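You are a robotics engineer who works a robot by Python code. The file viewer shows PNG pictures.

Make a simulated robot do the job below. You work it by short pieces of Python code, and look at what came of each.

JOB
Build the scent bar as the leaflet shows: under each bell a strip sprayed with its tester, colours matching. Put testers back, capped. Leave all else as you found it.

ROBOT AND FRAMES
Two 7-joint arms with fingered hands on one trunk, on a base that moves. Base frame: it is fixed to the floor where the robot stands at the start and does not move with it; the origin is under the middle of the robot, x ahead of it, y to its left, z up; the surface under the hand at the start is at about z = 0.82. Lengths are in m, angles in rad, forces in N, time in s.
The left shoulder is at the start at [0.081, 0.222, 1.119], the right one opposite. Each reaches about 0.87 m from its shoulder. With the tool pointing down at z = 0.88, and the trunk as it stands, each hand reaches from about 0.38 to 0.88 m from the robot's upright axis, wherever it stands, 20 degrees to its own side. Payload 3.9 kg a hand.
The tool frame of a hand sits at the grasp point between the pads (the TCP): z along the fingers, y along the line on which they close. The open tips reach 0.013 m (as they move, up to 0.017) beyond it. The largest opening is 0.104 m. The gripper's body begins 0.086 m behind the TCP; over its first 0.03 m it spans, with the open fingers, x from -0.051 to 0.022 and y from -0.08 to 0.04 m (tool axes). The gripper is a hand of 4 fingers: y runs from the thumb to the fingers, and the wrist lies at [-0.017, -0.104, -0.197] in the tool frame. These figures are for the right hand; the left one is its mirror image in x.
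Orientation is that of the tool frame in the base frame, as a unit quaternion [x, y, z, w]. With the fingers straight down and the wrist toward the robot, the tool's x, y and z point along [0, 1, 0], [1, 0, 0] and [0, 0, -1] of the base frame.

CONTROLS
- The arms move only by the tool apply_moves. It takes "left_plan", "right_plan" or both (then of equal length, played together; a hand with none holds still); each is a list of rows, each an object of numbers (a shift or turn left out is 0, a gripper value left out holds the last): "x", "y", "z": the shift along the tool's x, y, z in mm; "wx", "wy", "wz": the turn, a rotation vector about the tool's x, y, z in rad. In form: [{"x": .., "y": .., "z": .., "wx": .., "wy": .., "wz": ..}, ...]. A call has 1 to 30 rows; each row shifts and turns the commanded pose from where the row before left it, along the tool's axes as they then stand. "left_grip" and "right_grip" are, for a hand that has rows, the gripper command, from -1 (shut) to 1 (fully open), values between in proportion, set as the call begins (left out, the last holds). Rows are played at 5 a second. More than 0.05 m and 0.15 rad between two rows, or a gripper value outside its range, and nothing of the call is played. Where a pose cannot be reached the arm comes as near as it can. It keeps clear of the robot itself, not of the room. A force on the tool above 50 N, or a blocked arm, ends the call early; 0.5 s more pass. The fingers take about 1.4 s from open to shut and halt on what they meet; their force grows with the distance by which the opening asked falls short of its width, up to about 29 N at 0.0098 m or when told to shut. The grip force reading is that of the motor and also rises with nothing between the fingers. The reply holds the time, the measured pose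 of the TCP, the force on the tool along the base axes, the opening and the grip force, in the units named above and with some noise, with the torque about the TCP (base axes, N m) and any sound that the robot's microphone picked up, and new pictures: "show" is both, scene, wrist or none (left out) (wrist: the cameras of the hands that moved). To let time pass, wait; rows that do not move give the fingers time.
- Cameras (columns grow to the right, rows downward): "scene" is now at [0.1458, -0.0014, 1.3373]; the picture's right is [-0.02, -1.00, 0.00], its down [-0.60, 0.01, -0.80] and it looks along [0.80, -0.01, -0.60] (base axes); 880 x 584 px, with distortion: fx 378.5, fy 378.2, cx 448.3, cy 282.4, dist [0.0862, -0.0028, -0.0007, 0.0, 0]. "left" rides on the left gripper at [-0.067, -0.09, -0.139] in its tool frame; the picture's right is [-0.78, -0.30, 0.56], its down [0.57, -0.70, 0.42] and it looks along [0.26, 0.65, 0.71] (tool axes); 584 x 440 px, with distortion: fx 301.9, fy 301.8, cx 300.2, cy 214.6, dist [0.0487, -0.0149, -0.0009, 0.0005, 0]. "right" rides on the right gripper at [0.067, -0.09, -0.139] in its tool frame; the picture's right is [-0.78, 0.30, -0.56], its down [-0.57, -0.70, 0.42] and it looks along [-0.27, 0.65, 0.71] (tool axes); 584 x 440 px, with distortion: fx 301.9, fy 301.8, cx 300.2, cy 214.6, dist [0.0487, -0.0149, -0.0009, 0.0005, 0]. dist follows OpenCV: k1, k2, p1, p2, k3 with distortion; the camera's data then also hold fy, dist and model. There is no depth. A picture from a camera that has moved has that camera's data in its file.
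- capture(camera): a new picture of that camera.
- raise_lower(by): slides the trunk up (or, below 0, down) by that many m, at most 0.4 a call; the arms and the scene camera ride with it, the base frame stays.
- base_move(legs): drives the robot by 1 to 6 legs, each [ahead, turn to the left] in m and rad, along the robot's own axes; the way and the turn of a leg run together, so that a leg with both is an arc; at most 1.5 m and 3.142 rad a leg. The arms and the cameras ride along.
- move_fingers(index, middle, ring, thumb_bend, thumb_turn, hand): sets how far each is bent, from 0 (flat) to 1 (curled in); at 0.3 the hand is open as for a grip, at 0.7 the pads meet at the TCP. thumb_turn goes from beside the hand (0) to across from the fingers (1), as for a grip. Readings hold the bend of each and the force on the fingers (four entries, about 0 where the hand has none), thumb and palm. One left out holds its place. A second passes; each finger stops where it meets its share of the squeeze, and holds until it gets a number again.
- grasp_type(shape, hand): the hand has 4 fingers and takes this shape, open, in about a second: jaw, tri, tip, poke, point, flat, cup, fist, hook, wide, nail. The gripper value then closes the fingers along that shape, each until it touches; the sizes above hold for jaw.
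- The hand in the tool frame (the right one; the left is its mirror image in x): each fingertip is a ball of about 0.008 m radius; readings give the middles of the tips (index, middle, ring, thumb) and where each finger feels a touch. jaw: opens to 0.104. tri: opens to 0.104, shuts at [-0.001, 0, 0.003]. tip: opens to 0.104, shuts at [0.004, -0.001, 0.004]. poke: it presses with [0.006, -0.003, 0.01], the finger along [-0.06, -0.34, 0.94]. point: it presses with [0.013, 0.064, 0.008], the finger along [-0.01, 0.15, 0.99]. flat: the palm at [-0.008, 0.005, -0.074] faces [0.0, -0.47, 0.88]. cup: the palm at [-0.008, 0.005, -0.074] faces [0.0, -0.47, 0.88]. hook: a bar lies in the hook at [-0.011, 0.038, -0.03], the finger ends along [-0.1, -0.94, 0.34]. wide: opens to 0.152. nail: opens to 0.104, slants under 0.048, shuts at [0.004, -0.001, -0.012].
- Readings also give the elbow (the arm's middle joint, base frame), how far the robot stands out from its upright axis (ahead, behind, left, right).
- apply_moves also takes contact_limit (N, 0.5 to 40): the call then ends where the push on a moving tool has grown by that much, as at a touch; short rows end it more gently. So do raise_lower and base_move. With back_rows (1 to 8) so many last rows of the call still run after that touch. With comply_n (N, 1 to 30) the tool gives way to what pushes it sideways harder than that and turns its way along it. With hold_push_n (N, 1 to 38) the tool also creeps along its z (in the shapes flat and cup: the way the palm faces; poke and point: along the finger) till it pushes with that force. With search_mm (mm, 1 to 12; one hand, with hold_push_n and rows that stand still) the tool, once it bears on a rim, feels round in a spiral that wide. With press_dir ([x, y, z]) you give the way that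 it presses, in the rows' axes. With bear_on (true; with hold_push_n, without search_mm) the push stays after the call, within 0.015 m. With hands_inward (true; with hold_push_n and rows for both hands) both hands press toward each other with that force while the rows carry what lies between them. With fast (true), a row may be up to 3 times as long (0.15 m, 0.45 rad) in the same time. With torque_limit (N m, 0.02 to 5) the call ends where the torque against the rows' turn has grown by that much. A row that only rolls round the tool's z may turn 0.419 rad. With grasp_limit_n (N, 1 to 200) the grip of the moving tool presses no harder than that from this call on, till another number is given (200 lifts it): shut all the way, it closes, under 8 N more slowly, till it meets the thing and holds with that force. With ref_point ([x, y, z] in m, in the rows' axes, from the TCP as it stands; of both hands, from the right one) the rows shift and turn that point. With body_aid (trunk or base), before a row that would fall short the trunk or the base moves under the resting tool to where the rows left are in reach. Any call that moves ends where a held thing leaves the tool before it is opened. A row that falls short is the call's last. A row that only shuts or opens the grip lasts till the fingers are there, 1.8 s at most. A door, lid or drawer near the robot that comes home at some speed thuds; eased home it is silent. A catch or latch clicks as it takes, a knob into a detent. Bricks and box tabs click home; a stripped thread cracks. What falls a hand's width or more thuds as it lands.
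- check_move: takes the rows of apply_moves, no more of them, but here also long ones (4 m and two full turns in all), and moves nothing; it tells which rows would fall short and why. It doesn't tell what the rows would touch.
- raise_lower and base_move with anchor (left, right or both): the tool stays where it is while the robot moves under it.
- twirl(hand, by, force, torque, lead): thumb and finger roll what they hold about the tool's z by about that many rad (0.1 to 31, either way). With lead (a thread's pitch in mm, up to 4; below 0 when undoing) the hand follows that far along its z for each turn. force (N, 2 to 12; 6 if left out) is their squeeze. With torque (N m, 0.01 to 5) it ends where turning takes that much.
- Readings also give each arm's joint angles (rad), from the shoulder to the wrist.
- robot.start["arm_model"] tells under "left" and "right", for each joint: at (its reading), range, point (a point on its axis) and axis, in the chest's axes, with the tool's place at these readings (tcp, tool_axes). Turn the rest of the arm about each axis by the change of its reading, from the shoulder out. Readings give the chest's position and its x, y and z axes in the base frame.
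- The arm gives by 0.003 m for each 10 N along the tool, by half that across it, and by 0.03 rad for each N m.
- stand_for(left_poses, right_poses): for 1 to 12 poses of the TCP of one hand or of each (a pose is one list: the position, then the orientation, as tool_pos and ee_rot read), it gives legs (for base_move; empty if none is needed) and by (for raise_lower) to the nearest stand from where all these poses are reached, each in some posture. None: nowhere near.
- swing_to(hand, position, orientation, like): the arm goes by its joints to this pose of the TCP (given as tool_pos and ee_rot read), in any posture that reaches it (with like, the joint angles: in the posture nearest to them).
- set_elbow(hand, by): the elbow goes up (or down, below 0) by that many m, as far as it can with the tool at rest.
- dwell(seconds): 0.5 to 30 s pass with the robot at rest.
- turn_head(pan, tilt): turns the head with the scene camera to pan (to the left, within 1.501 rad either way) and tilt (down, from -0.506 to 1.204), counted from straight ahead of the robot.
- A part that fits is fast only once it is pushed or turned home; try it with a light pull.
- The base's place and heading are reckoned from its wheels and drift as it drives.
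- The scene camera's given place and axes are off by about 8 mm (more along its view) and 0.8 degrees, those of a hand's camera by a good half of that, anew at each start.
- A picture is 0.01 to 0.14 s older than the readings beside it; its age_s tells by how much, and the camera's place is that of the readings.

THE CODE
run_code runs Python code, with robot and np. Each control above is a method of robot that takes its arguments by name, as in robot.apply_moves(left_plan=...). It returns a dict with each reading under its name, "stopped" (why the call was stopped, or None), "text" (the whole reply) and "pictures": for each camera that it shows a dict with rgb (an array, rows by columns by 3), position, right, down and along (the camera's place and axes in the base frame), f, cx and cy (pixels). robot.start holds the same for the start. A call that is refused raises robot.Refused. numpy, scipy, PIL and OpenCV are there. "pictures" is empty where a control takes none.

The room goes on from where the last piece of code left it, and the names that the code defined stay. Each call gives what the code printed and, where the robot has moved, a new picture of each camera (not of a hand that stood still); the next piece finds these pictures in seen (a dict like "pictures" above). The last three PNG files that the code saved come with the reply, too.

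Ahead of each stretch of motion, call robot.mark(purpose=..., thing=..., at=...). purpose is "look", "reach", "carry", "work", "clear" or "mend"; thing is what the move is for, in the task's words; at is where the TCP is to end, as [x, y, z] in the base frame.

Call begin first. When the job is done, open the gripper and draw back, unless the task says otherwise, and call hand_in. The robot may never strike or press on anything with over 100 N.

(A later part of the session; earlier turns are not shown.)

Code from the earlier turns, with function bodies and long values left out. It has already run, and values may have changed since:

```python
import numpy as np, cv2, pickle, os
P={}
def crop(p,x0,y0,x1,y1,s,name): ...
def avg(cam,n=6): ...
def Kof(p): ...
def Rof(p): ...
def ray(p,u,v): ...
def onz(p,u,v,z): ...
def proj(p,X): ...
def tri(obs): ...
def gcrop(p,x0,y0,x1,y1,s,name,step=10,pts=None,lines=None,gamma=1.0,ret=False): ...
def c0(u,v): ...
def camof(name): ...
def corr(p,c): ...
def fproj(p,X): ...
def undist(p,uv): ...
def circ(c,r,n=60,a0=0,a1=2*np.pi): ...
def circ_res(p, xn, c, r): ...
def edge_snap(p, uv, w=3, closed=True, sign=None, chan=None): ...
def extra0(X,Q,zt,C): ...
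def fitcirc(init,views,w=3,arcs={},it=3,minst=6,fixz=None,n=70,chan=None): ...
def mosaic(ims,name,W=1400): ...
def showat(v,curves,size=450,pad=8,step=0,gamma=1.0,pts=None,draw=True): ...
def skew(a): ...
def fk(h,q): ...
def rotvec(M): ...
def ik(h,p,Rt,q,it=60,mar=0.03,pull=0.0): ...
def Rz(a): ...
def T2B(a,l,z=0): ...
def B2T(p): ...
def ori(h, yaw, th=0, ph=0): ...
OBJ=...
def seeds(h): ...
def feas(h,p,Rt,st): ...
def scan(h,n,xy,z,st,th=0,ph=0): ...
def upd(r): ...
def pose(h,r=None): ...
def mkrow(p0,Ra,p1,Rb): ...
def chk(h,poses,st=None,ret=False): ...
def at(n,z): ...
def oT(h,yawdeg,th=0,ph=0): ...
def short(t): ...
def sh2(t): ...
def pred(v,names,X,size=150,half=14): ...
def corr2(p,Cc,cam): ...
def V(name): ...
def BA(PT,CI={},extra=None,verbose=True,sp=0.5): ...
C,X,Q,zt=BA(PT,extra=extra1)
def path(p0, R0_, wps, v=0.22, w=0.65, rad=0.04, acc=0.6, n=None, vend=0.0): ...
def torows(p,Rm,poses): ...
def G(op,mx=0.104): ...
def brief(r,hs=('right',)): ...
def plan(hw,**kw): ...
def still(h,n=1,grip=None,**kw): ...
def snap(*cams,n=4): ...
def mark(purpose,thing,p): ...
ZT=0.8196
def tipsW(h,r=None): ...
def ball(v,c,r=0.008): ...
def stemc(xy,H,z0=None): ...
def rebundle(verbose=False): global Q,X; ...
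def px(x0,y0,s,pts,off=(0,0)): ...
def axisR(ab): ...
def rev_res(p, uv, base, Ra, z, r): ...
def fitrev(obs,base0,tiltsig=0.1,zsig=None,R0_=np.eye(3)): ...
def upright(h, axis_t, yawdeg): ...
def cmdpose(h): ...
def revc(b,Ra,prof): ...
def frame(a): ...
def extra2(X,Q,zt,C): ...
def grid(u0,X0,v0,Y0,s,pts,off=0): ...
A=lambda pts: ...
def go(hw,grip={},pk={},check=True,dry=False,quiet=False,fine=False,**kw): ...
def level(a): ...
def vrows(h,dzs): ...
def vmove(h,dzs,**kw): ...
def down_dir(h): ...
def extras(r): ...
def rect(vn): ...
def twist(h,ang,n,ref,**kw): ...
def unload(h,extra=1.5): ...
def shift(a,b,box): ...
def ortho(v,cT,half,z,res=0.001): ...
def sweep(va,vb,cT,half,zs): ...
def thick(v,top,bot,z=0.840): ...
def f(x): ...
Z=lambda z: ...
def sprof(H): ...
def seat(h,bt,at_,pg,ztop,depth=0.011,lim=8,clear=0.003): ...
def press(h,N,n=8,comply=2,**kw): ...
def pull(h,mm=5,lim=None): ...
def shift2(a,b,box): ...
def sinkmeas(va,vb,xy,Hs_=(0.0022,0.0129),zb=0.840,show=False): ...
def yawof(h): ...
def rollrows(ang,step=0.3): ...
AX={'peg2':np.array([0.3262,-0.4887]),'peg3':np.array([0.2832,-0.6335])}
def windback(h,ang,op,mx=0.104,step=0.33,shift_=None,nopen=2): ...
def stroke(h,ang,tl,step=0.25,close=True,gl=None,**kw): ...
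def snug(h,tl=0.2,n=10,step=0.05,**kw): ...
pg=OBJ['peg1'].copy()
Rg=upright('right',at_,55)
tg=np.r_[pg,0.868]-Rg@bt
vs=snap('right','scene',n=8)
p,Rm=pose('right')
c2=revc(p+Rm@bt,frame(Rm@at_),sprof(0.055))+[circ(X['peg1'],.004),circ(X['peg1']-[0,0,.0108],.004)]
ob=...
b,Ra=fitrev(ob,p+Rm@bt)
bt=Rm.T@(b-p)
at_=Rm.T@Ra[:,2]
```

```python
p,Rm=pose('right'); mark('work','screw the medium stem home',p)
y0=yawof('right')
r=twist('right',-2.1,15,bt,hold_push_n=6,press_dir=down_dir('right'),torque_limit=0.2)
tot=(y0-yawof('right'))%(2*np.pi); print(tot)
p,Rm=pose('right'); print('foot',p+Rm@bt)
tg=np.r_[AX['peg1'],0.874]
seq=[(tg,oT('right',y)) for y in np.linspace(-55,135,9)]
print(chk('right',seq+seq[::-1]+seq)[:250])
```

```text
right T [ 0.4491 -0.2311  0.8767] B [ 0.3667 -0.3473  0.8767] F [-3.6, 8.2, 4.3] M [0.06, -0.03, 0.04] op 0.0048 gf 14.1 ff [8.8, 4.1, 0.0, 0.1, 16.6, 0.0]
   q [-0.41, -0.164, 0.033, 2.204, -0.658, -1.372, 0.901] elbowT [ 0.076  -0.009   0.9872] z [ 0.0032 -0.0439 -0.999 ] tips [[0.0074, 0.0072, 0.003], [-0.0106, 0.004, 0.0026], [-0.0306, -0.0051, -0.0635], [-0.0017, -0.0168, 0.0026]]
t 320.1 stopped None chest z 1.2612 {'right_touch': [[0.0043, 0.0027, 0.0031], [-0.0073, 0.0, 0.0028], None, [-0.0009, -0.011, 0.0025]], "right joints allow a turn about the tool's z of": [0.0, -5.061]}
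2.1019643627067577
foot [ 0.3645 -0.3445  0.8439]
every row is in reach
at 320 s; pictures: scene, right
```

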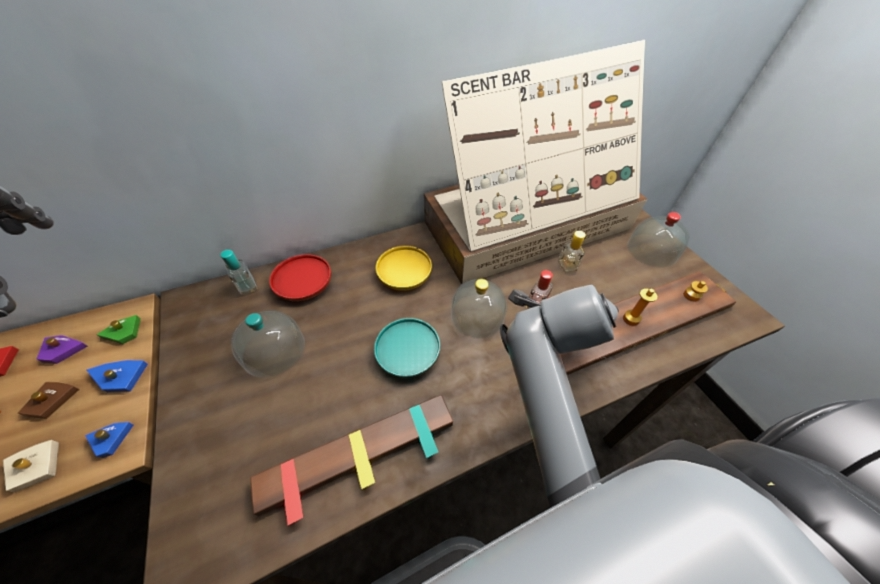

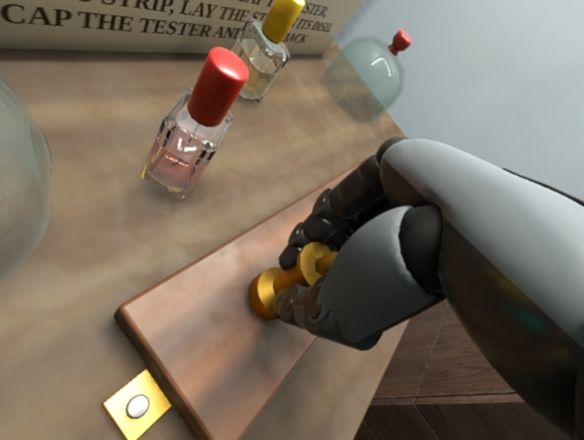

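```python
AX['peg1']=np.array([0.367,-0.3449]); tg=np.r_[AX['peg1'],0.8755]
mark('reach','new grip on the medium stem',tg)
pc,Rc=cmdpose('right'); R1=oT('right',-60)
rows=[{'x':0.0},mkrow(pc,Rc,tg,R1),{'x':0.0}]+rollrows(-np.radians(205),0.33)
print(robot.check_move(right_plan=rows+rollrows(3.5))['text'].split('\n')[0][:200])
r=upd(robot.apply_moves(right_plan=rows,right_grip=G(0.036))); print(pose('right')[0],r['right_ft_force'],B2T(r['right_elbow']),r['stopped'])
for i in range(6):
    mark('work','screw the medium stem home',pose('right')[0])
    t,r=stroke('right',3.5,0.13,gl=20); tot+=t
    if r['stopped'] or t<3.3 or i==5: break
    mark('reach','new grip on the medium stem',pose('right')[0])
    r=windback('right',t,0.034)
print(tot)
```

```text
every row is in reach
[ 0.3677 -0.3457  0.8761] [0.7, 0.2, 0.0] [ 0.2071 -0.3307  1.1616] None
turned 3.5 [ 0.3674 -0.3452  0.8756] [-1.4, 3.4, 0.7] [-0.14, -0.02, 0.02] [14.1, 10.4, 0.0, 0.0, 21.8, 0.0] 330.9 
[]
back [ 0.3679 -0.3453  0.8756] [-0.1, 0.7, -1.4] 336.1 None
turned 3.5 [ 0.3667 -0.3445  0.874 ] [-2.6, 2.5, 0.6] [-0.14, -0.04, 0.0] [14.9, 11.0, 0.0, 0.1, 21.4, 0.1] 341.2 
[]
back [ 0.367  -0.3451  0.8756] [-0.6, -0.7, -0.9] 345.6 None
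turned 3.5 [ 0.3664 -0.3445  0.8749] [-0.5, 3.7, 0.4] [-0.13, -0.06, 0.04] [14.3, 9.2, 0.0, 0.1, 21.7, 0.1] 351.0 
[]
back [ 0.3681 -0.3444  0.8744] [-0.9, 0.3, -0.5] 355.5 None
turned 3.5 [ 0.366  -0.3434  0.875 ] [-3.9, 2.7, -0.1] [-0.07, -0.03, 0.03] [12.0, 10.4, 0.1, 0.0, 17.3, 0.0] 361.1 
[]
back [ 0.3671 -0.343   0.8763] [-0.3, -0.4, -0.4] 366.4 None
turned 3.32 [ 0.3683 -0.3442  0.8751] [-0.5, 0.5, -0.1] [-0.09, -0.06, 0.14] [17.5, 10.5, 0.0, 0.0, 20.1, 0.0] 372.1 stopped in row 15 (right hand): the torque grew by the amount asked; the commanded pose is
19.418506110384367
at 372 s; pictures: scene, right
```

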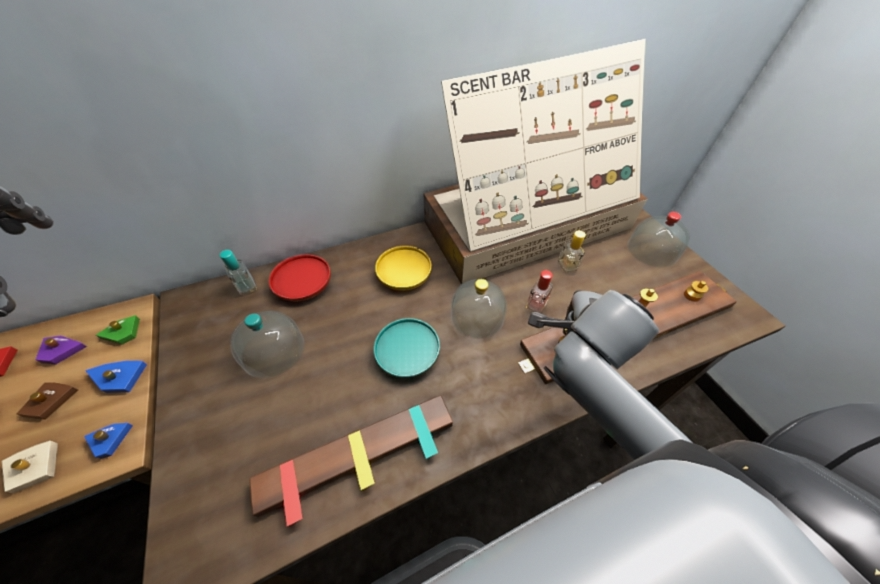

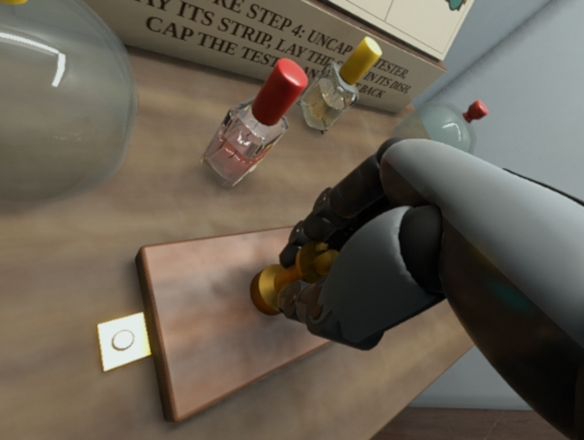

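```python
r=snug('right',0.15,n=6,right_grip=-1,grasp_limit_n=200)
f=fitcirc([0.5505,-0.1155,0.8478,0.0602],['s3','r3','r2','r0','s17'],w=2,chan=[1,-.5,-.5],minst=3); print('dishT',f['init'],[(v,len(e)) for v,e in f['obs']]); OBJ['dishT']=f['init'][:2]
f=fitcirc([0.7135,-0.226,0.8478,0.0602],['s3','r3','r2','s17'],w=2.5,chan=[.5,.5,-1],minst=3); print('dishY',f['init'],[(v,len(e)) for v,e in f['obs']]); OBJ['dishY']=f['init'][:2]
f=fitcirc([0.828,-0.043,0.8478,0.0602],['s3','r3','r2','l3','r4'],w=2.5,chan=[1,-.5,-.5],minst=3); print('dishR',f['init'],[(v,len(e)) for v,e in f['obs']]); OBJ['dishR']=f['init'][:2]
dc=lambda n:[circ(at(n,0.8478),0.0602),circ(at(n,0.8378),0.0602),circ(at(n,0.82),0.03)]
mosaic([showat('r34',dc('dishT'),680,gamma=0.6),showat('r34',dc('dishR'),500,gamma=0.6),showat('r3',dc('dishY'),450,gamma=0.6),showat('r3',dc('dishR'),450,gamma=0.6),showat('s17',dc('dishT'),450,gamma=0.6)],'a.png')
```

```text
snug 0.113 [-1.6, 0.2, -0.3] [-0.18, -0.14, 0.26] [24.7, 15.3, 0.0, 0.0, 30.0, 0.0] stopped in row 5 (right hand): the torque grew by the amount asked; th
dishT [ 0.5521 -0.1166  0.8451  0.0603] [('s3', 70), ('r3', 38), ('r2', 70), ('r0', 69), ('s17', 70)]
dishY [ 0.7177 -0.228   0.8432  0.0609] [('s3', 69), ('r3', 70), ('r2', 64), ('s17', 69)]
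dishR [ 0.8303 -0.0452  0.8458  0.0608] [('s3', 70), ('r3', 70), ('r2', 64), ('l3', 67), ('r4', 70)]
at 374 s; pictures: scene, right, a.png
```

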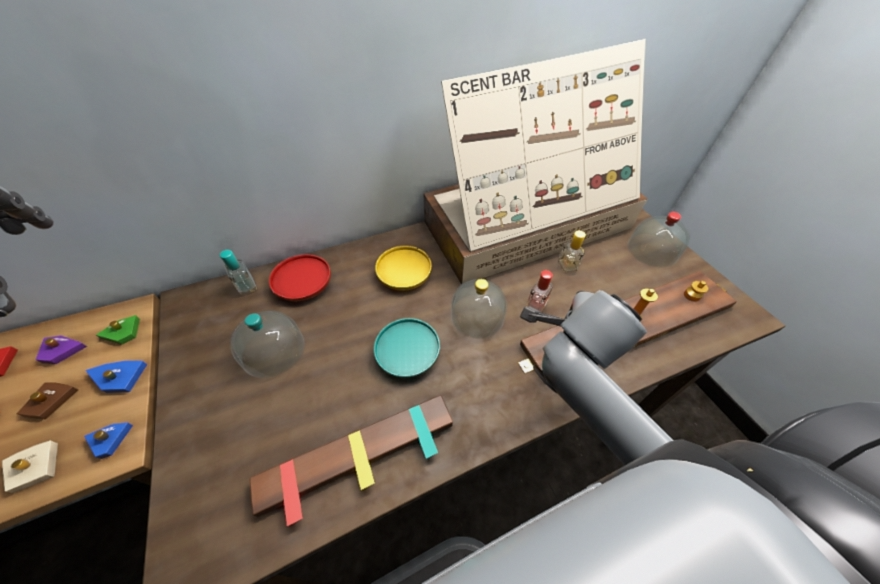

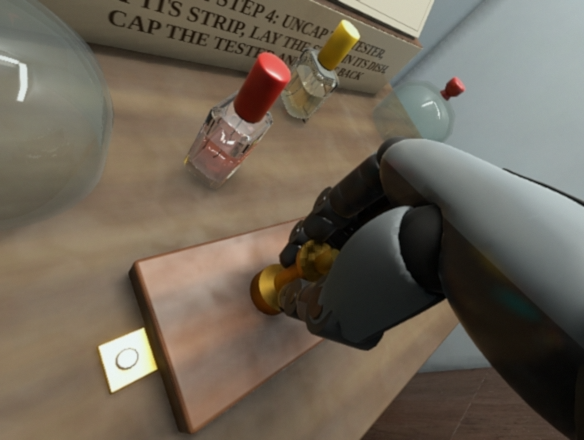

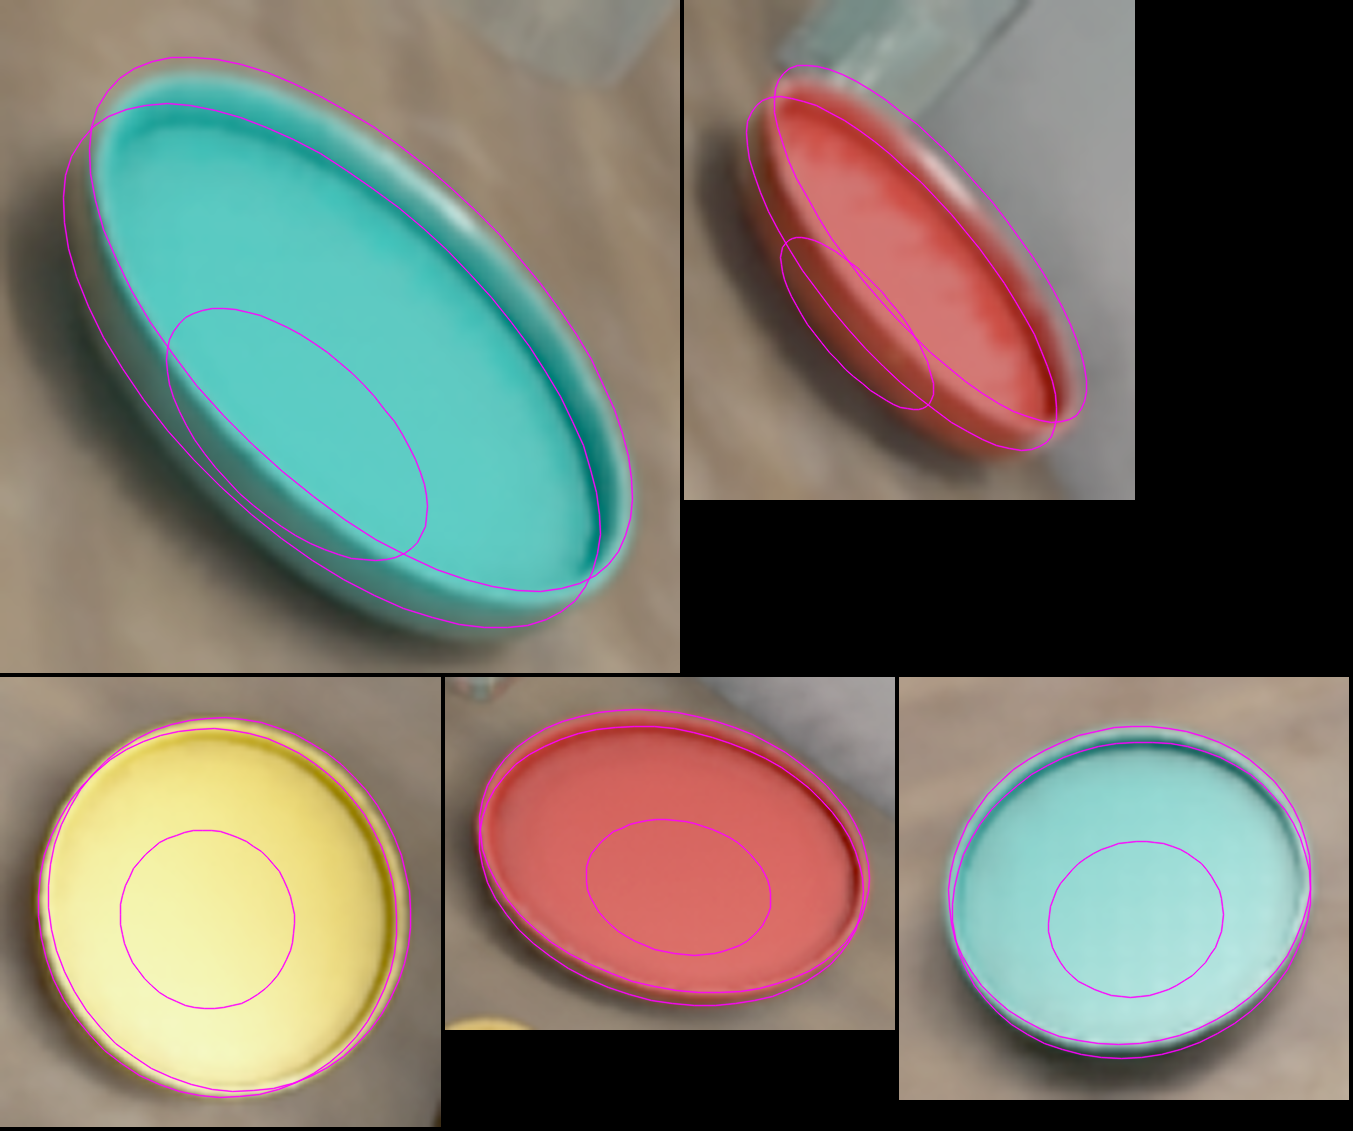

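```python
mark('reach','teal dish',at('dishT',0.83))
r=still('right',1,grip=G(0.055))
p,Rm=pose('right'); Rg=oT('right',20)
r=go({'right':[(p+[0,0,0.085],Rm),(T2B(0.50,-0.10,0.975),oT('right',0)),(at('dishT',0.95),Rg),(at('dishT',0.90),Rg)]},grip={'right':1.0} if False else {},pk=dict(rad=0.04))
r=upd(robot.grasp_type(shape='wide',hand='right')); brief(r)
vs=snap('scene','right')
dc=lambda n:[circ(at(n,0.8455),0.0604)]
mosaic([showat(vs[1],dc('dishT'),800,gamma=0.8,pad=30,step=20)],'a.png')
```

```text
right T [ 0.4497 -0.2275  0.8749] B [ 0.3683 -0.344   0.8749] F [-0.9, -0.5, -0.4] M [-0.02, 0.03, -0.02] op 0.054 gf 0.2 ff [0.1, 0.1, 0.0, 0.0, 0.0, 0.0]
   q [-0.56, 0.443, -0.119, 2.311, -0.244, -1.389, 1.161] elbowT [ 0.0257 -0.1736  1.0263] z [ 0.0125 -0.0118 -0.9999] tips [[0.01, 0.0343, 0.004], [-0.0115, 0.0344, 0.0047], [-0.0298, -0.0076, -0.0541], [0.0002, -0.0363, 0.0037]]
t 375.7 stopped None chest z 1.2615 {'left_mean force': [-0.15, -0.05, 0.05], 'right_mean force': [-0.25, 0.06, 0.3], "right joints allow a turn about the tool's z of": [1.222, -1.396]}
CHECK 15 right hand would fall short: row 7 (row 7: the arm would meet the robot's body; short by 0.019 m and 0.122 rad; another posture of the arm reaches the last pose; with body_aid the robot looks for a place from which the rows are in reach)
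right fingertips at the last pose, as now bent (base frame): [[0.586, -0.104, 0.895], [0.588, -0.125, 0.895], [0.547, -0.147, 0.953], [0.516, -0.119, 0.896]]
Traceback (most recent call last):
  File "code89", line 4, in <module>
    r=go({'right':[(p+[0,0,0.085],Rm),(T2B(0.50,-0.10,0.975),oT('right',0)),(at('dishT',0.95),Rg),(at('dishT',0.90),Rg)]},grip={'right':1.0} if False else {},pk=dict(rad=0.04))
  File "code30", line 11, in go
    if not t.startswith('every'): print('CHECK',n,t); raise RuntimeError('out of reach')
                                                      ^^^^^^^^^^^^^^^^^^^^^^^^^^^^^^^^^^
RuntimeError: out of reach
at 376 s; pictures: scene, right
```

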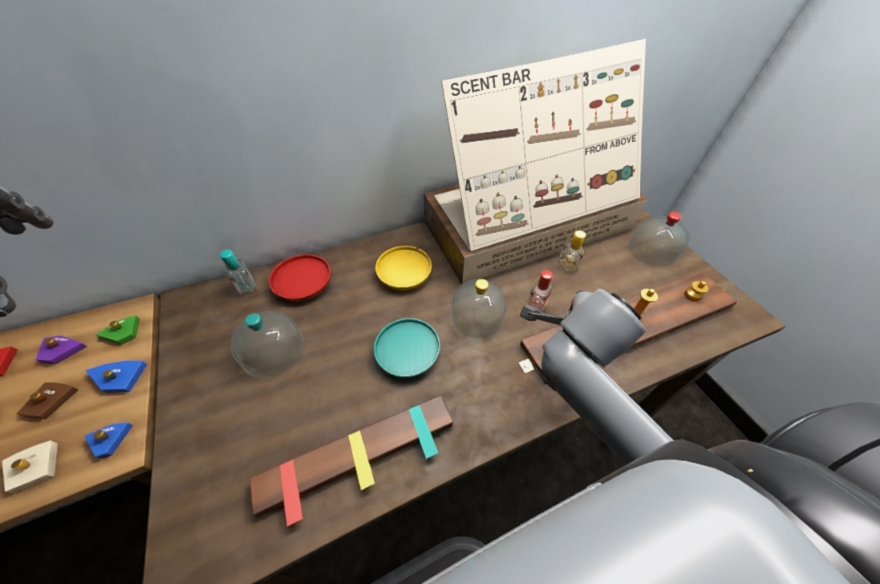

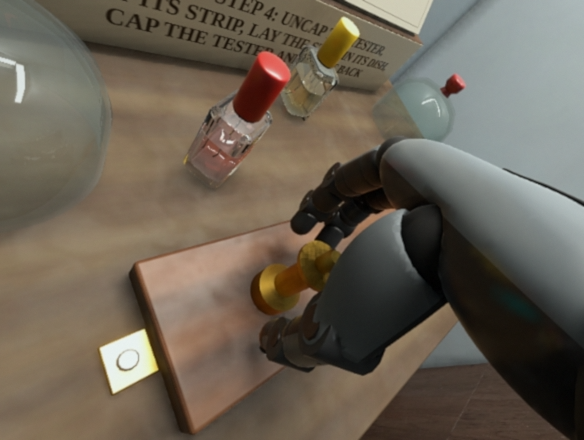

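```python
def tryg(h,cands,**kw):
    # play the first of these way-point lists that is in reach
    for i,w in enumerate(cands):
        org=cmdpose(h); ps=path(*org,w,**kw.get('pk',{}))
        if len(ps)>30: print(i,'too long');continue
        t=robot.check_move(**{h+'_plan':torows(*org,ps)})['text']
        if t.startswith('every'): print('path',i); return go({h:w},**kw)
        print(i,t[:170])
    raise RuntimeError('no path')
r=tryg('right',[[(p+[0,0,0.085],Rm),(T2B(a_,-0.13,0.975),oT('right',y_)),(at('dishT',0.95),Rg),(at('dishT',0.90),Rg)] for a_,y_ in [(0.56,0),(0.58,15),(0.56,30)]],pk=dict(rad=0.04))
r=upd(robot.grasp_type(shape='wide',hand='right')); brief(r)
vs=snap('scene','right')
dc=lambda n:[circ(at(n,0.8455),0.0604)]
mosaic([showat(vs[1],dc('dishT'),800,gamma=0.8,pad=30,step=20)],'a.png')
```

```text
path 0
16 rows
right T [0.5624 0.0431 0.8997] B [ 0.5521 -0.1157  0.8997] F [0.4, 0.8, -0.1] M [0.02, 0.03, 0.01] op 0.0543 gf 0.0 ff [0.0, 0.1, 0.1, 0.0, 0.1, 0.1]
   q [0.026, 0.592, -0.604, 2.222, 0.204, -1.267, 0.506] elbowT [ 0.1967 -0.2082  1.0131] z [ 0.0028  0.0001 -1.    ] tips [[0.01, 0.0361, 0.0035], [-0.0115, 0.0344, 0.0047], [-0.0298, -0.0076, -0.0541], [0.0002, -0.0363, 0.0037]]
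t 379.4 stopped None chest z 1.2611 {"right joints allow a turn about the tool's z of": [1.571, -4.014]}
right T [0.5627 0.0432 0.8996] B [ 0.5524 -0.1156  0.8996] F [0.6, -0.3, 0.0] M [0.01, -0.01, -0.02] op 0.1493 gf 0.0 ff [0.0, 0.1, 0.0, 0.0, 0.1, 0.0]
   q [0.026, 0.592, -0.604, 2.222, 0.204, -1.267, 0.506] elbowT [ 0.1967 -0.2082  1.0131] z [ 0.0028  0.0001 -1.    ] tips [[0.0145, 0.081, -0.0144], [-0.0105, 0.081, -0.0108], [-0.0357, 0.0742, -0.0111], [0.0002, -0.0822, -0.0132]]
t 380.3 stopped None chest z 1.2611 {}
views ['s35', 'r35']
at 380 s; pictures: scene, right, a.png
```

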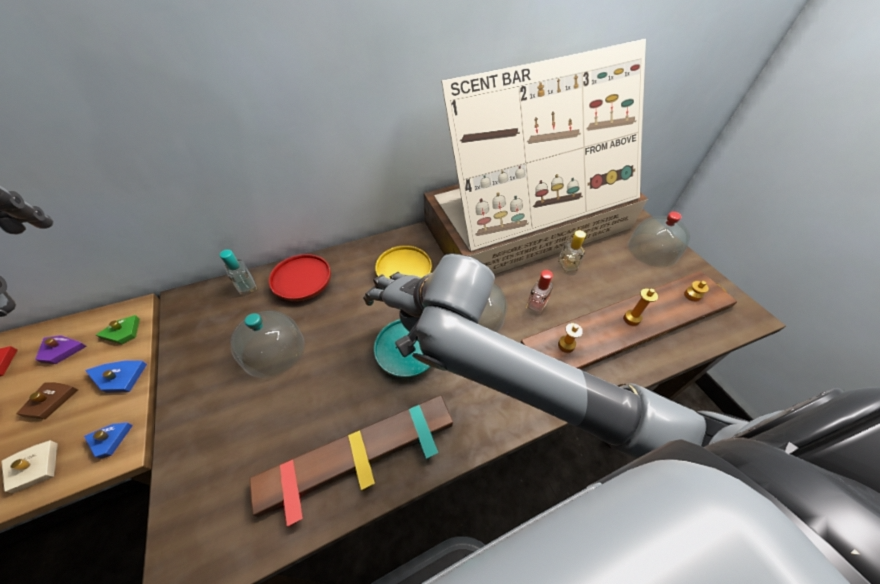

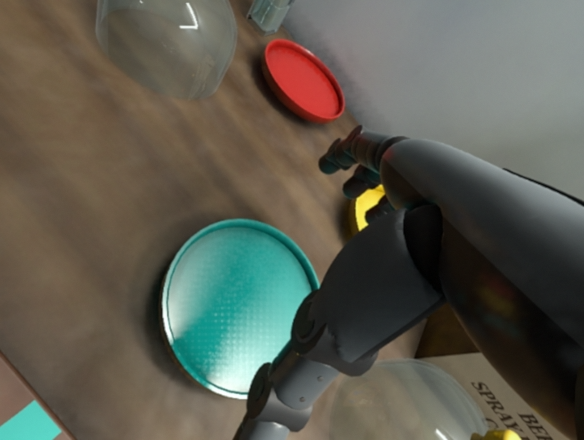

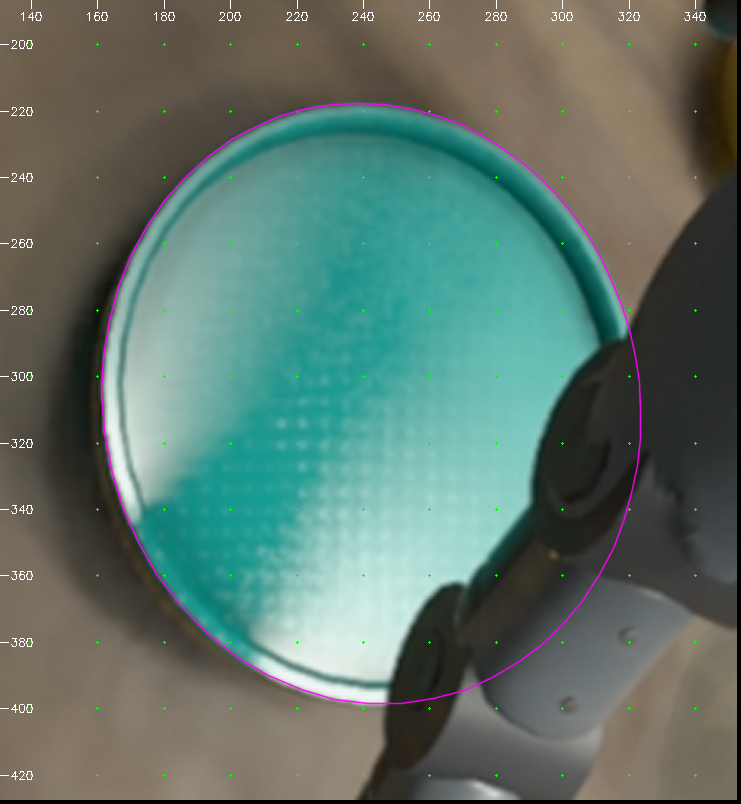

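```python
tg=at('dishT',0.836)-Rg@np.array([-0.002,0,0])
r=go({'right':[(tg,Rg)]},grip={'right':G(0.145,0.152)},pk=dict(v=0.1,acc=0.3))
vs0=snap('right')
r=still('right',1,grip=-1,grasp_limit_n=16)
r=still('right',2)
vs=snap('right')
mosaic([showat(vs0[0],dc('dishT'),680,gamma=0.7,pad=30,step=20),showat(vs[0],dc('dishT'),680,gamma=0.7,pad=30,step=20)],'a.png')
```

```text
6 rows
right T [0.5616 0.0449 0.8356] B [ 0.5518 -0.1137  0.8356] F [0.0, 0.5, -0.3] M [-0.03, -0.02, -0.01] op 0.145 gf 0.1 ff [0.1, 0.1, 0.0, 0.1, 0.0, 0.0]
   q [-0.026, 0.564, -0.658, 2.072, 0.122, -1.091, 0.506] elbowT [ 0.178  -0.1983  1.0076] z [ 0.0028  0.0001 -1.    ] tips [[0.0152, 0.0784, -0.0111], [-0.0107, 0.0802, -0.0106], [-0.0367, 0.0804, -0.0138], [-0.0002, -0.0809, -0.0123]]
t 382.8 stopped None chest z 1.2611 {"right joints allow a turn about the tool's z of": [1.571, -4.014]}
views ['r36']
right T [0.5603 0.044  0.8372] B [ 0.5503 -0.1142  0.8372] F [-2.7, -0.6, 4.0] M [0.02, 0.15, -0.02] op 0.1138 gf 16.0 ff [12.9, 6.1, 0.2, 0.0, 21.6, 0.0]
   q [-0.023, 0.564, -0.658, 2.073, 0.126, -1.1, 0.506] elbowT [ 0.1795 -0.1988  1.0069] z [-0.0015  0.0014 -1.    ] tips [[0.0132, 0.0646, -0.0009], [-0.0108, 0.0655, 0.0007], [-0.0343, 0.0577, 0.0], [-0.0005, -0.0656, -0.0029]]
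t 384.8 stopped None chest z 1.2611 {'left_mean force': [0.01, 0.17, -0.17], 'right_mean force': [-0.63, 0.32, 1.3], 'right_touch': [[0.0123, 0.0581, -0.0087], [-0.0098, 0.0597, 0.0002], None, [0.0006, -0.0599, -0.0088]], "right joints allow a turn about the tool's z of": [1.571, -4.014]}
right T [0.5603 0.044  0.8372] B [ 0.5503 -0.1142  0.8372] F [-2.1, -0.7, 3.4] M [-0.02, 0.12, 0.0] op 0.114 gf 16.4 ff [13.1, 6.2, 0.2, 0.0, 22.0, 0.0]
   q [-0.023, 0.564, -0.658, 2.073, 0.126, -1.101, 0.506] elbowT [ 0.1795 -0.1988  1.0069] z [-0.0015  0.0014 -1.    ] tips [[0.0132, 0.0646, -0.0009], [-0.0108, 0.0655, 0.0007], [-0.0343, 0.0577, 0.0], [-0.0005, -0.0656, -0.0029]]
t 385.5 stopped None chest z 1.2611 {'left_mean force': [0.12, -0.18, -0.17], 'right_mean force': [-2.25, 0.63, 3.48], 'right_touch': [[0.0124, 0.0578, -0.0092], [-0.0097, 0.0593, 0.0005], None, [0.0008, -0.0589, -0.008]], "right joints allow a turn about the tool's z of": [1.571, -4.014]}
views ['r37']
at 386 s; pictures: scene, right, a.png
```

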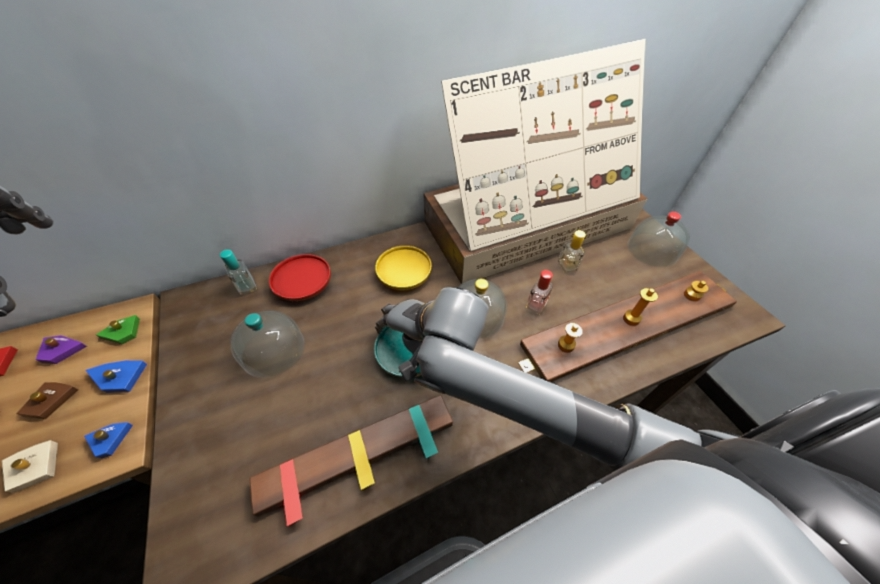

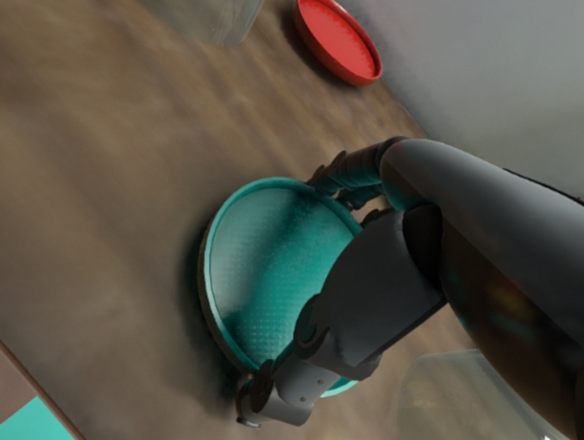

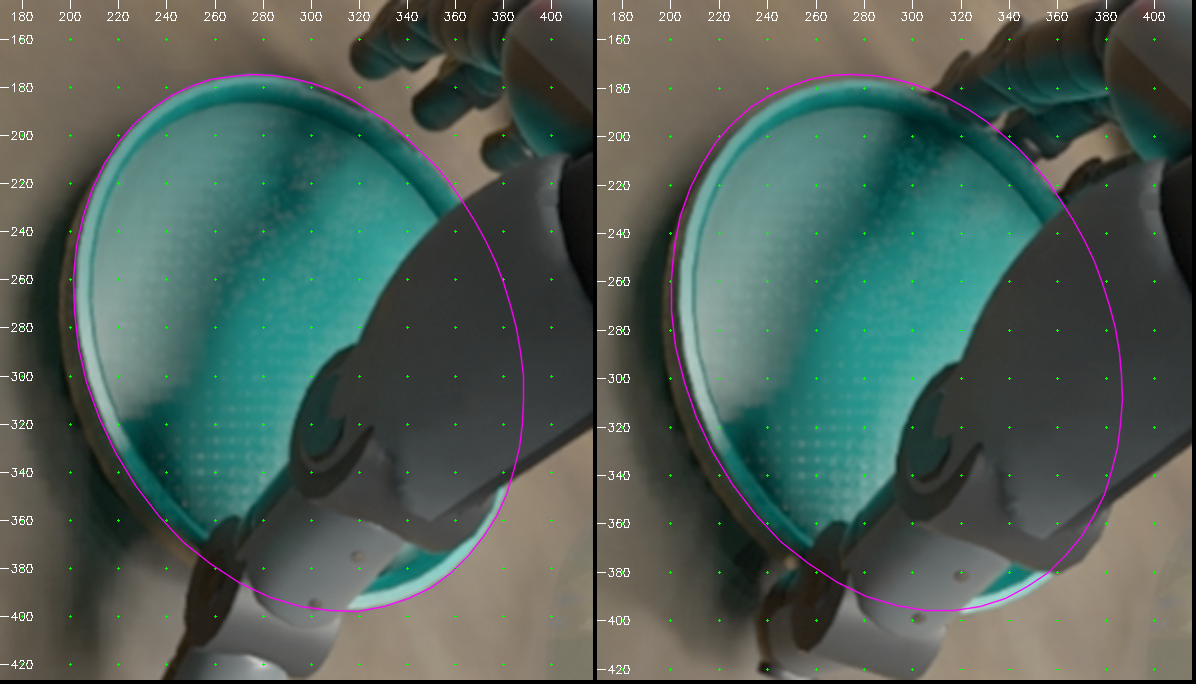

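```python
p,Rm=pose('right'); bt=Rm.T@(at('dishT',ZT)-p); at_=Rm.T@np.array([0,0,1.]); print(bt)
pg=OBJ['peg3'].copy(); Rg=upright('right',at_,25)
tg=np.r_[pg,0.903]-Rg@bt
mark('carry','teal dish to the short stem',np.r_[pg,0.874]-Rg@bt)
r=tryg('right',[[(p+[0,0,0.09],Rm),(T2B(0.55,-0.03,0.99),None),(T2B(a_,-0.3,0.995),oT('right',y_)),(T2B(0.455,-0.51,0.985),Rg),(tg+[0,0,0.03],Rg),(tg,Rg)] for a_,y_ in [(0.52,25),(0.55,25),(0.52,40)]],pk=dict(rad=0.04,v=0.2))
vs=snap('right','scene',n=8)
def dprof(): return [(0.0259,0.0604)]
p,Rm=pose('right'); c2=revc(p+Rm@bt,frame(Rm@at_),dprof())
mosaic([showat(vs[0],c2,800,pad=15,step=20,gamma=0.7),showat(vs[1],c2+[circ(np.r_[pg,0.84],.015)],580,pad=10,step=5,gamma=0.7)],'a.png')
```

```text
[-0.0025  0.0016  0.0176]
path 0
21 rows
right T [ 0.4458 -0.5284  0.9198] B [ 0.2805 -0.6319  0.9198] F [0.9, 0.3, -1.0] M [-0.01, -0.01, 0.03] op 0.1123 gf 15.8 ff [15.2, 6.1, 0.1, 0.0, 20.2, 0.0]
   q [-0.202, 0.972, 0.667, 1.253, 1.454, -1.445, -1.11] elbowT [ 0.1393 -0.3108  1.1118] z [-0.0043  0.0011 -1.    ] tips [[0.0136, 0.0637, -0.0001], [-0.0106, 0.0644, 0.002], [-0.0343, 0.0577, 0.0], [0.0017, -0.0654, -0.0025]]
t 390.1 stopped None chest z 1.2614 {'right_touch': [[0.0118, 0.0574, -0.0071], [-0.0108, 0.0596, 0.0023], None, [0.0014, -0.0592, -0.0076]], "right joints allow a turn about the tool's z of": [3.84, -0.698]}
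views ['r38', 's38']
at 390 s; pictures: scene, right, a.png
```

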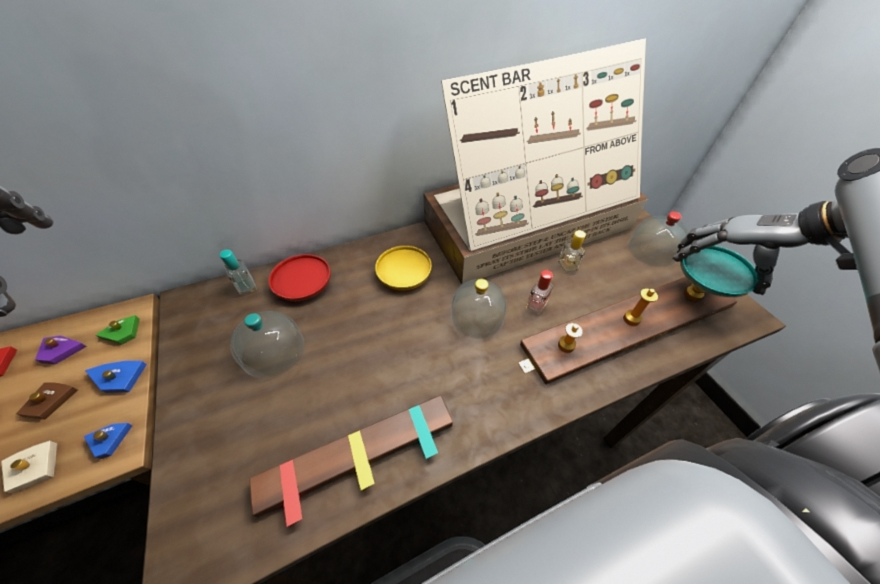

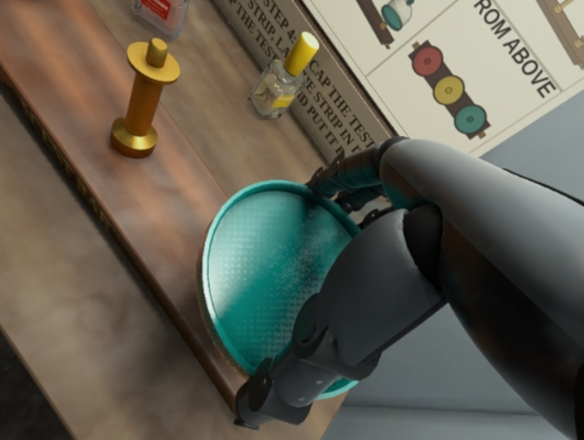

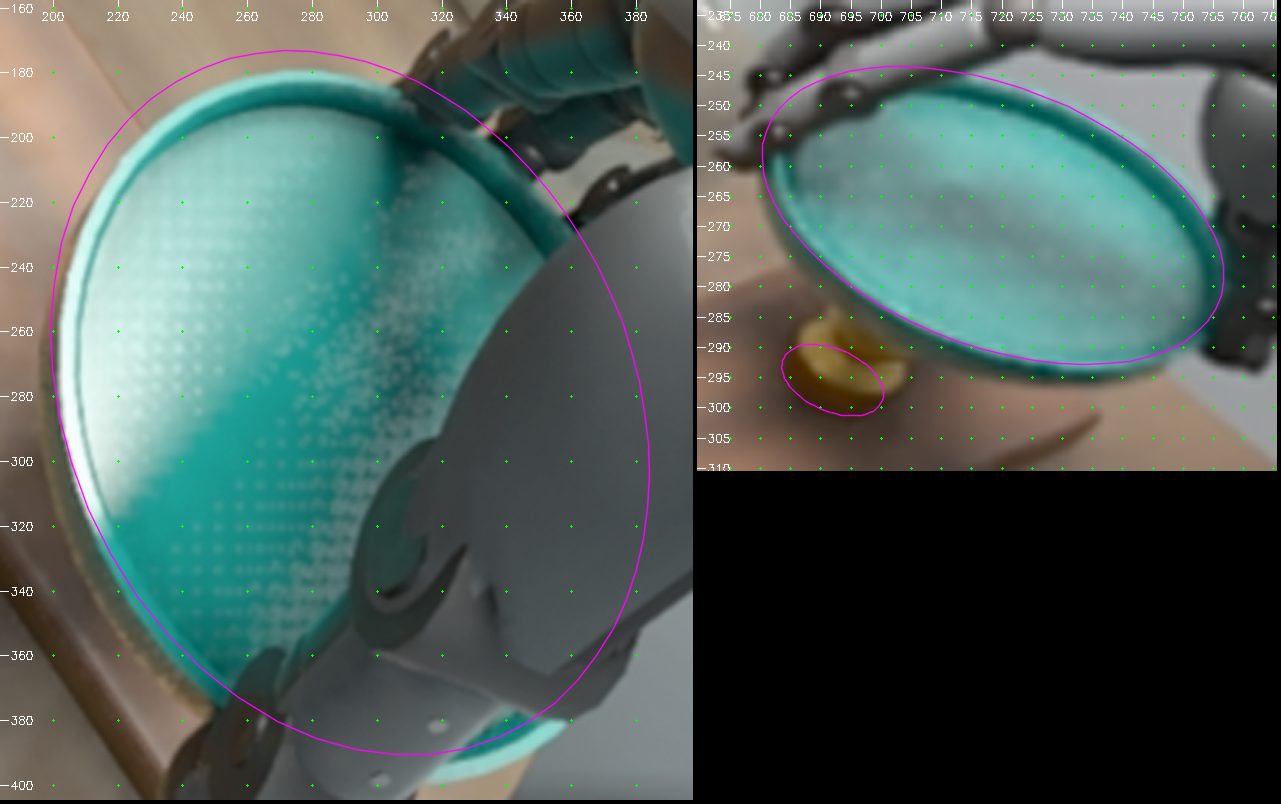

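```python
HD_,RD=0.0259,0.0604
def refine_rim(vs,b,Ra,z=HD_,r_=RD,w=2.0,it=2,minst=5,excl=None,**kw):
    for k in range(it):
        ob=[]
        for v in vs:
            uv=fproj(V(v),b+circ([0,0,z],r_,120)@Ra.T); e,st=edge_snap(P[v],uv,w if v[0]!='s' else 1.2)
            ok=st>minst
            if v[0]=='r': ok&=~np.array([cv2.pointPolygonTest(HANDW,(float(a),float(c)),False)>=0 for a,c in e])
            if excl and v in excl: x0,y0,x1,y1=excl[v]; ok&=~((e[:,0]>x0)&(e[:,0]<x1)&(e[:,1]>y0)&(e[:,1]<y1))
            ob.append((v,e[ok][::(1 if v[0]!='s' else 2)],z,r_))
        b,Ra=fitrev(ob,b,**kw)
    return b,Ra,ob
HANDW=np.array([(232,440),(236,385),(262,352),(286,345),(292,305),(318,285),(352,232),(305,192),(312,168),(345,146),(400,130),(584,180),(584,440),(345,440),(365,372),(330,375),(310,400),(305,440)],np.int32)
ob=[('r38',grid(200,53,180,72,3.24,[(58,350),(62,290),(80,225),(120,160),(190,100),(290,70),(380,83),(550,205),(66,420),(85,490),(130,590),(200,690),(440,781),(500,765),(560,730)]),HD_,RD),
('s38',grid(700,881,260,166,6.04,[(772,170),(790,230),(850,290),(950,345),(1070,371),(1150,365),(1210,325),(1224,270),(1190,195),(1120,135),(1020,92),(950,80)]),HD_,RD)]
b,Ra=fitrev(ob,p+Rm@bt)
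b,Ra,ob=refine_rim(vs,b,Ra,excl={'s38':(675,230,712,260)})
print(p+Rm@bt,pg)
c2=revc(b,Ra,dprof())
tc=revc(np.r_[OBJ['peg2'],0.840],np.eye(3),sprof(0.080))
mosaic([showat(vs[0],c2,700,pad=15,step=20,gamma=0.7,pts=ob[0][1]),showat(vs[1],c2,680,pad=10,step=5,gamma=0.7,pts=ob[1][1]),showat(vs[0],tc,500,pad=10,step=10,gamma=0.7)],'a.png')
```

```text
base [ 0.2806 -0.6375  0.9007] axis [ 0.0051 -0.0006  1.    ] rms px 0.88 sd [0.0003 0.0002 0.0004 0.008  0.0062]
base [ 0.281  -0.638   0.9012] axis [-0.0066  0.0124  0.9999] rms px 0.44 sd [0.0002 0.0002 0.0002 0.0055 0.0045]
base [ 0.2811 -0.6381  0.9013] axis [-0.0088  0.0169  0.9998] rms px 0.35 sd [0.0002 0.0001 0.0002 0.005  0.0038]
[ 0.2824 -0.6341  0.9022] [ 0.2824 -0.6352]
at 390 s; pictures: a.png
```

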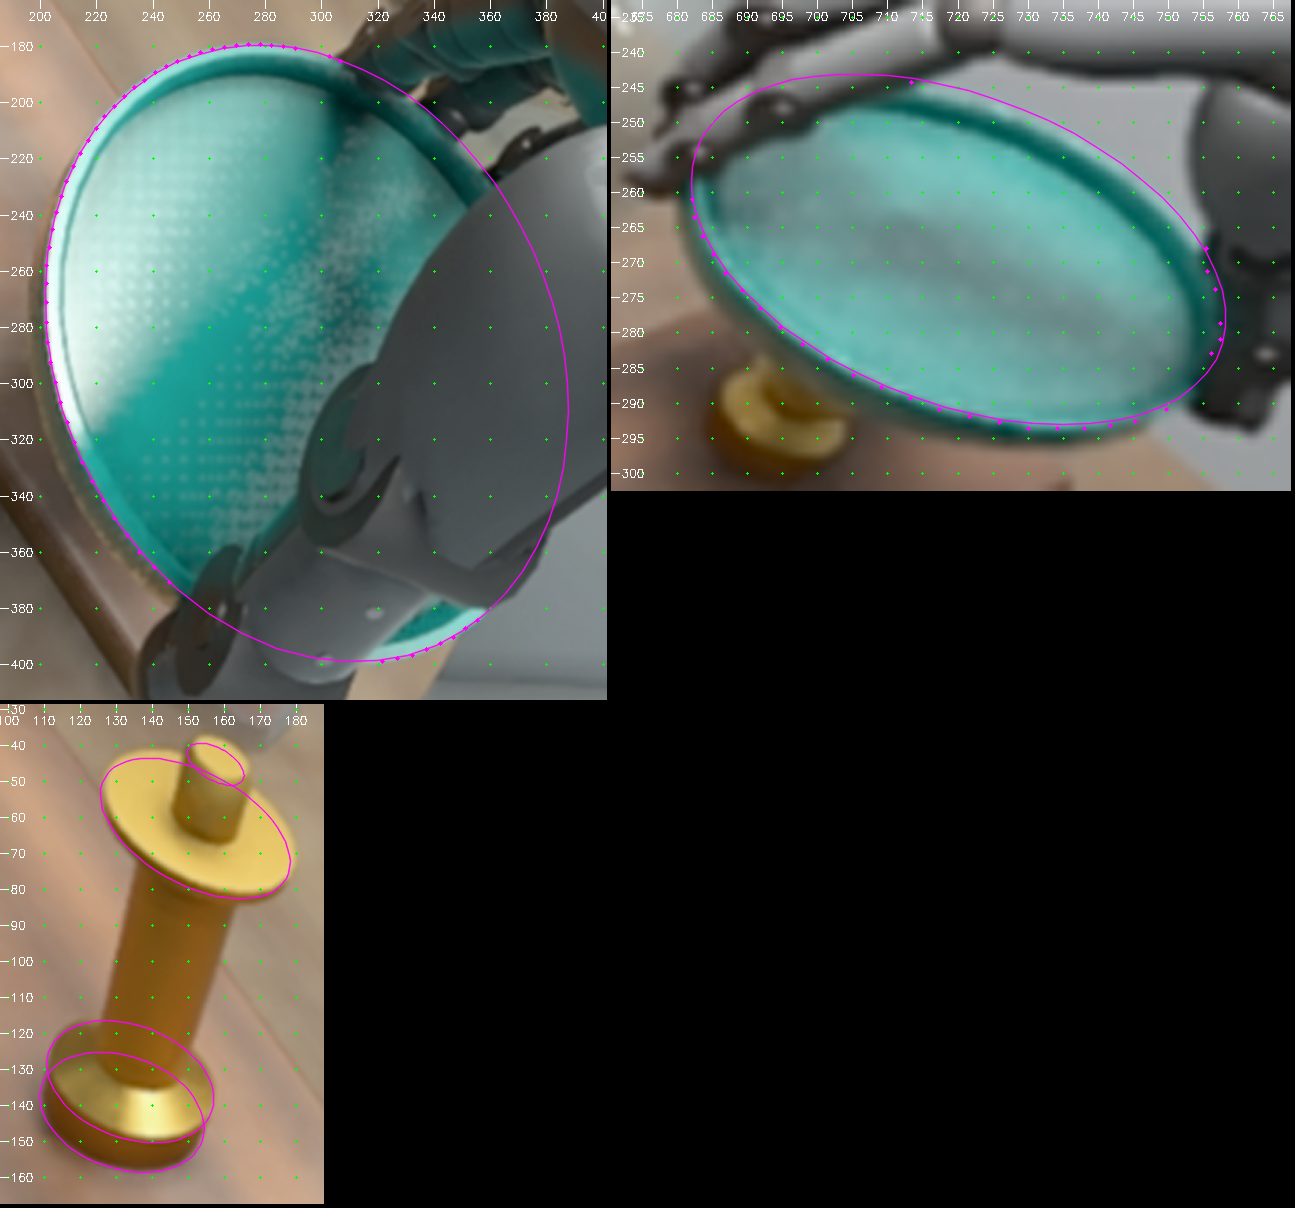

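```python
b=np.array([0.2809,-0.6378,0.9011]); bt=Rm.T@(b-p); at_=Rm.T@np.array([-0.004,0.008,1]); print(bt)
r=seat('right',bt,at_,pg,0.8827,depth=0.012,lim=5)
print(r['right_finger forces'],r['right_opening'])
```

```text
[-0.0059 -0.0004  0.0187]
above [ 0.2804 -0.6355  0.8862] axis [ 0.0038 -0.0014  1.    ] [-0.4, -0.7, -2.1]
after [ 0.2831 -0.6355  0.8711] axis [0.0007 0.0012 1.    ] [-0.3, 0.4, 0.1] [0.03, -0.04, -0.02] stopped in row 15 (right hand)
["stopped in row 15 (right hand): the force on the tool changed by as much as was asked; the commanded pose now lies on the row's line, as far along as the tool got"]
[15.5, 7.0, 0.0, 0.0, 21.6, 0.1] 0.1122
at 395 s; pictures: scene, right
```

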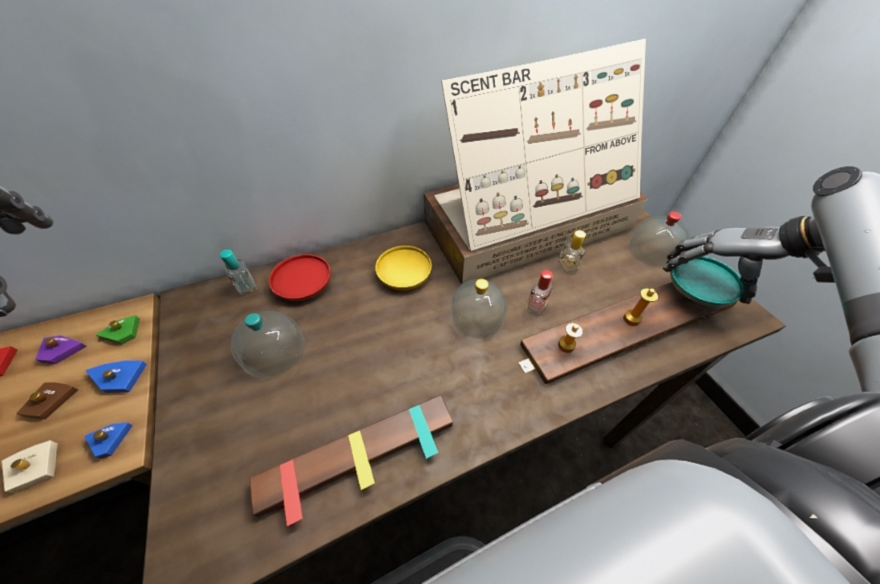

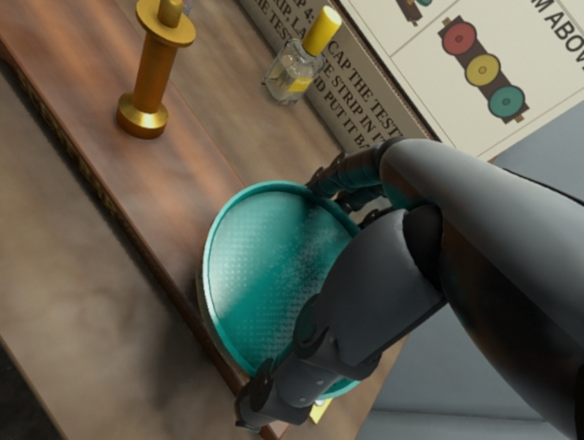

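```python
mark('work','press the teal dish home',pose('right')[0])
r=press('right',15,8)
p,Rm=pose('right');print('base',p+Rm@bt)
vs=snap('right','scene',n=6)
def steppull(h,steps,w,thr):
    # pull up in small steps till the net pull reaches thr or the part rises
    z0=None
    for i,s_ in enumerate(steps):
        r=upd(robot.apply_moves(**{h+'_plan':vrows(h,(unload(h,0) if i==0 else [])+[s_,0,0,0])}))
        z=pose(h)[0][2]
        if z0 is None: z0=z
        f=r[h+'_mean force']; print(' step',i,'z',round(z,4),'F',f,r[h+'_torque'])
        if -f[2]-w>thr: return True
        if z-z0>0.002: return False
    return None
mark('work','light pull on the teal dish',p+[0,0,0.002])
print(steppull('right',[1.5,1.5,1.5,1.5],1.5,2.0))
```

```text
press [ 0.2818 -0.6302  0.8872] [-3.0, -0.4, 12.6] [-0.02, -0.02, -0.03] op 0.1124 [13.4, 6.2, 1.9, 0.1, 23.0, 0.1] None
[]
base [ 0.2822 -0.6361  0.8685]
views ['r39', 's39']
unload 8.1
 step 0 z 0.8891 F [-0.19, 0.28, -1.45] [-0.05, -0.01, 0.02]
 step 1 z 0.8902 F [-0.18, -0.58, -2.16] [-0.04, 0.04, -0.03]
 step 2 z 0.8908 F [-1.25, -1.08, -2.82] [0.01, 0.03, 0.05]
 step 3 z 0.8927 F [-2.03, -0.77, -3.19] [-0.03, 0.02, -0.03]
False
at 401 s; pictures: scene, right
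```

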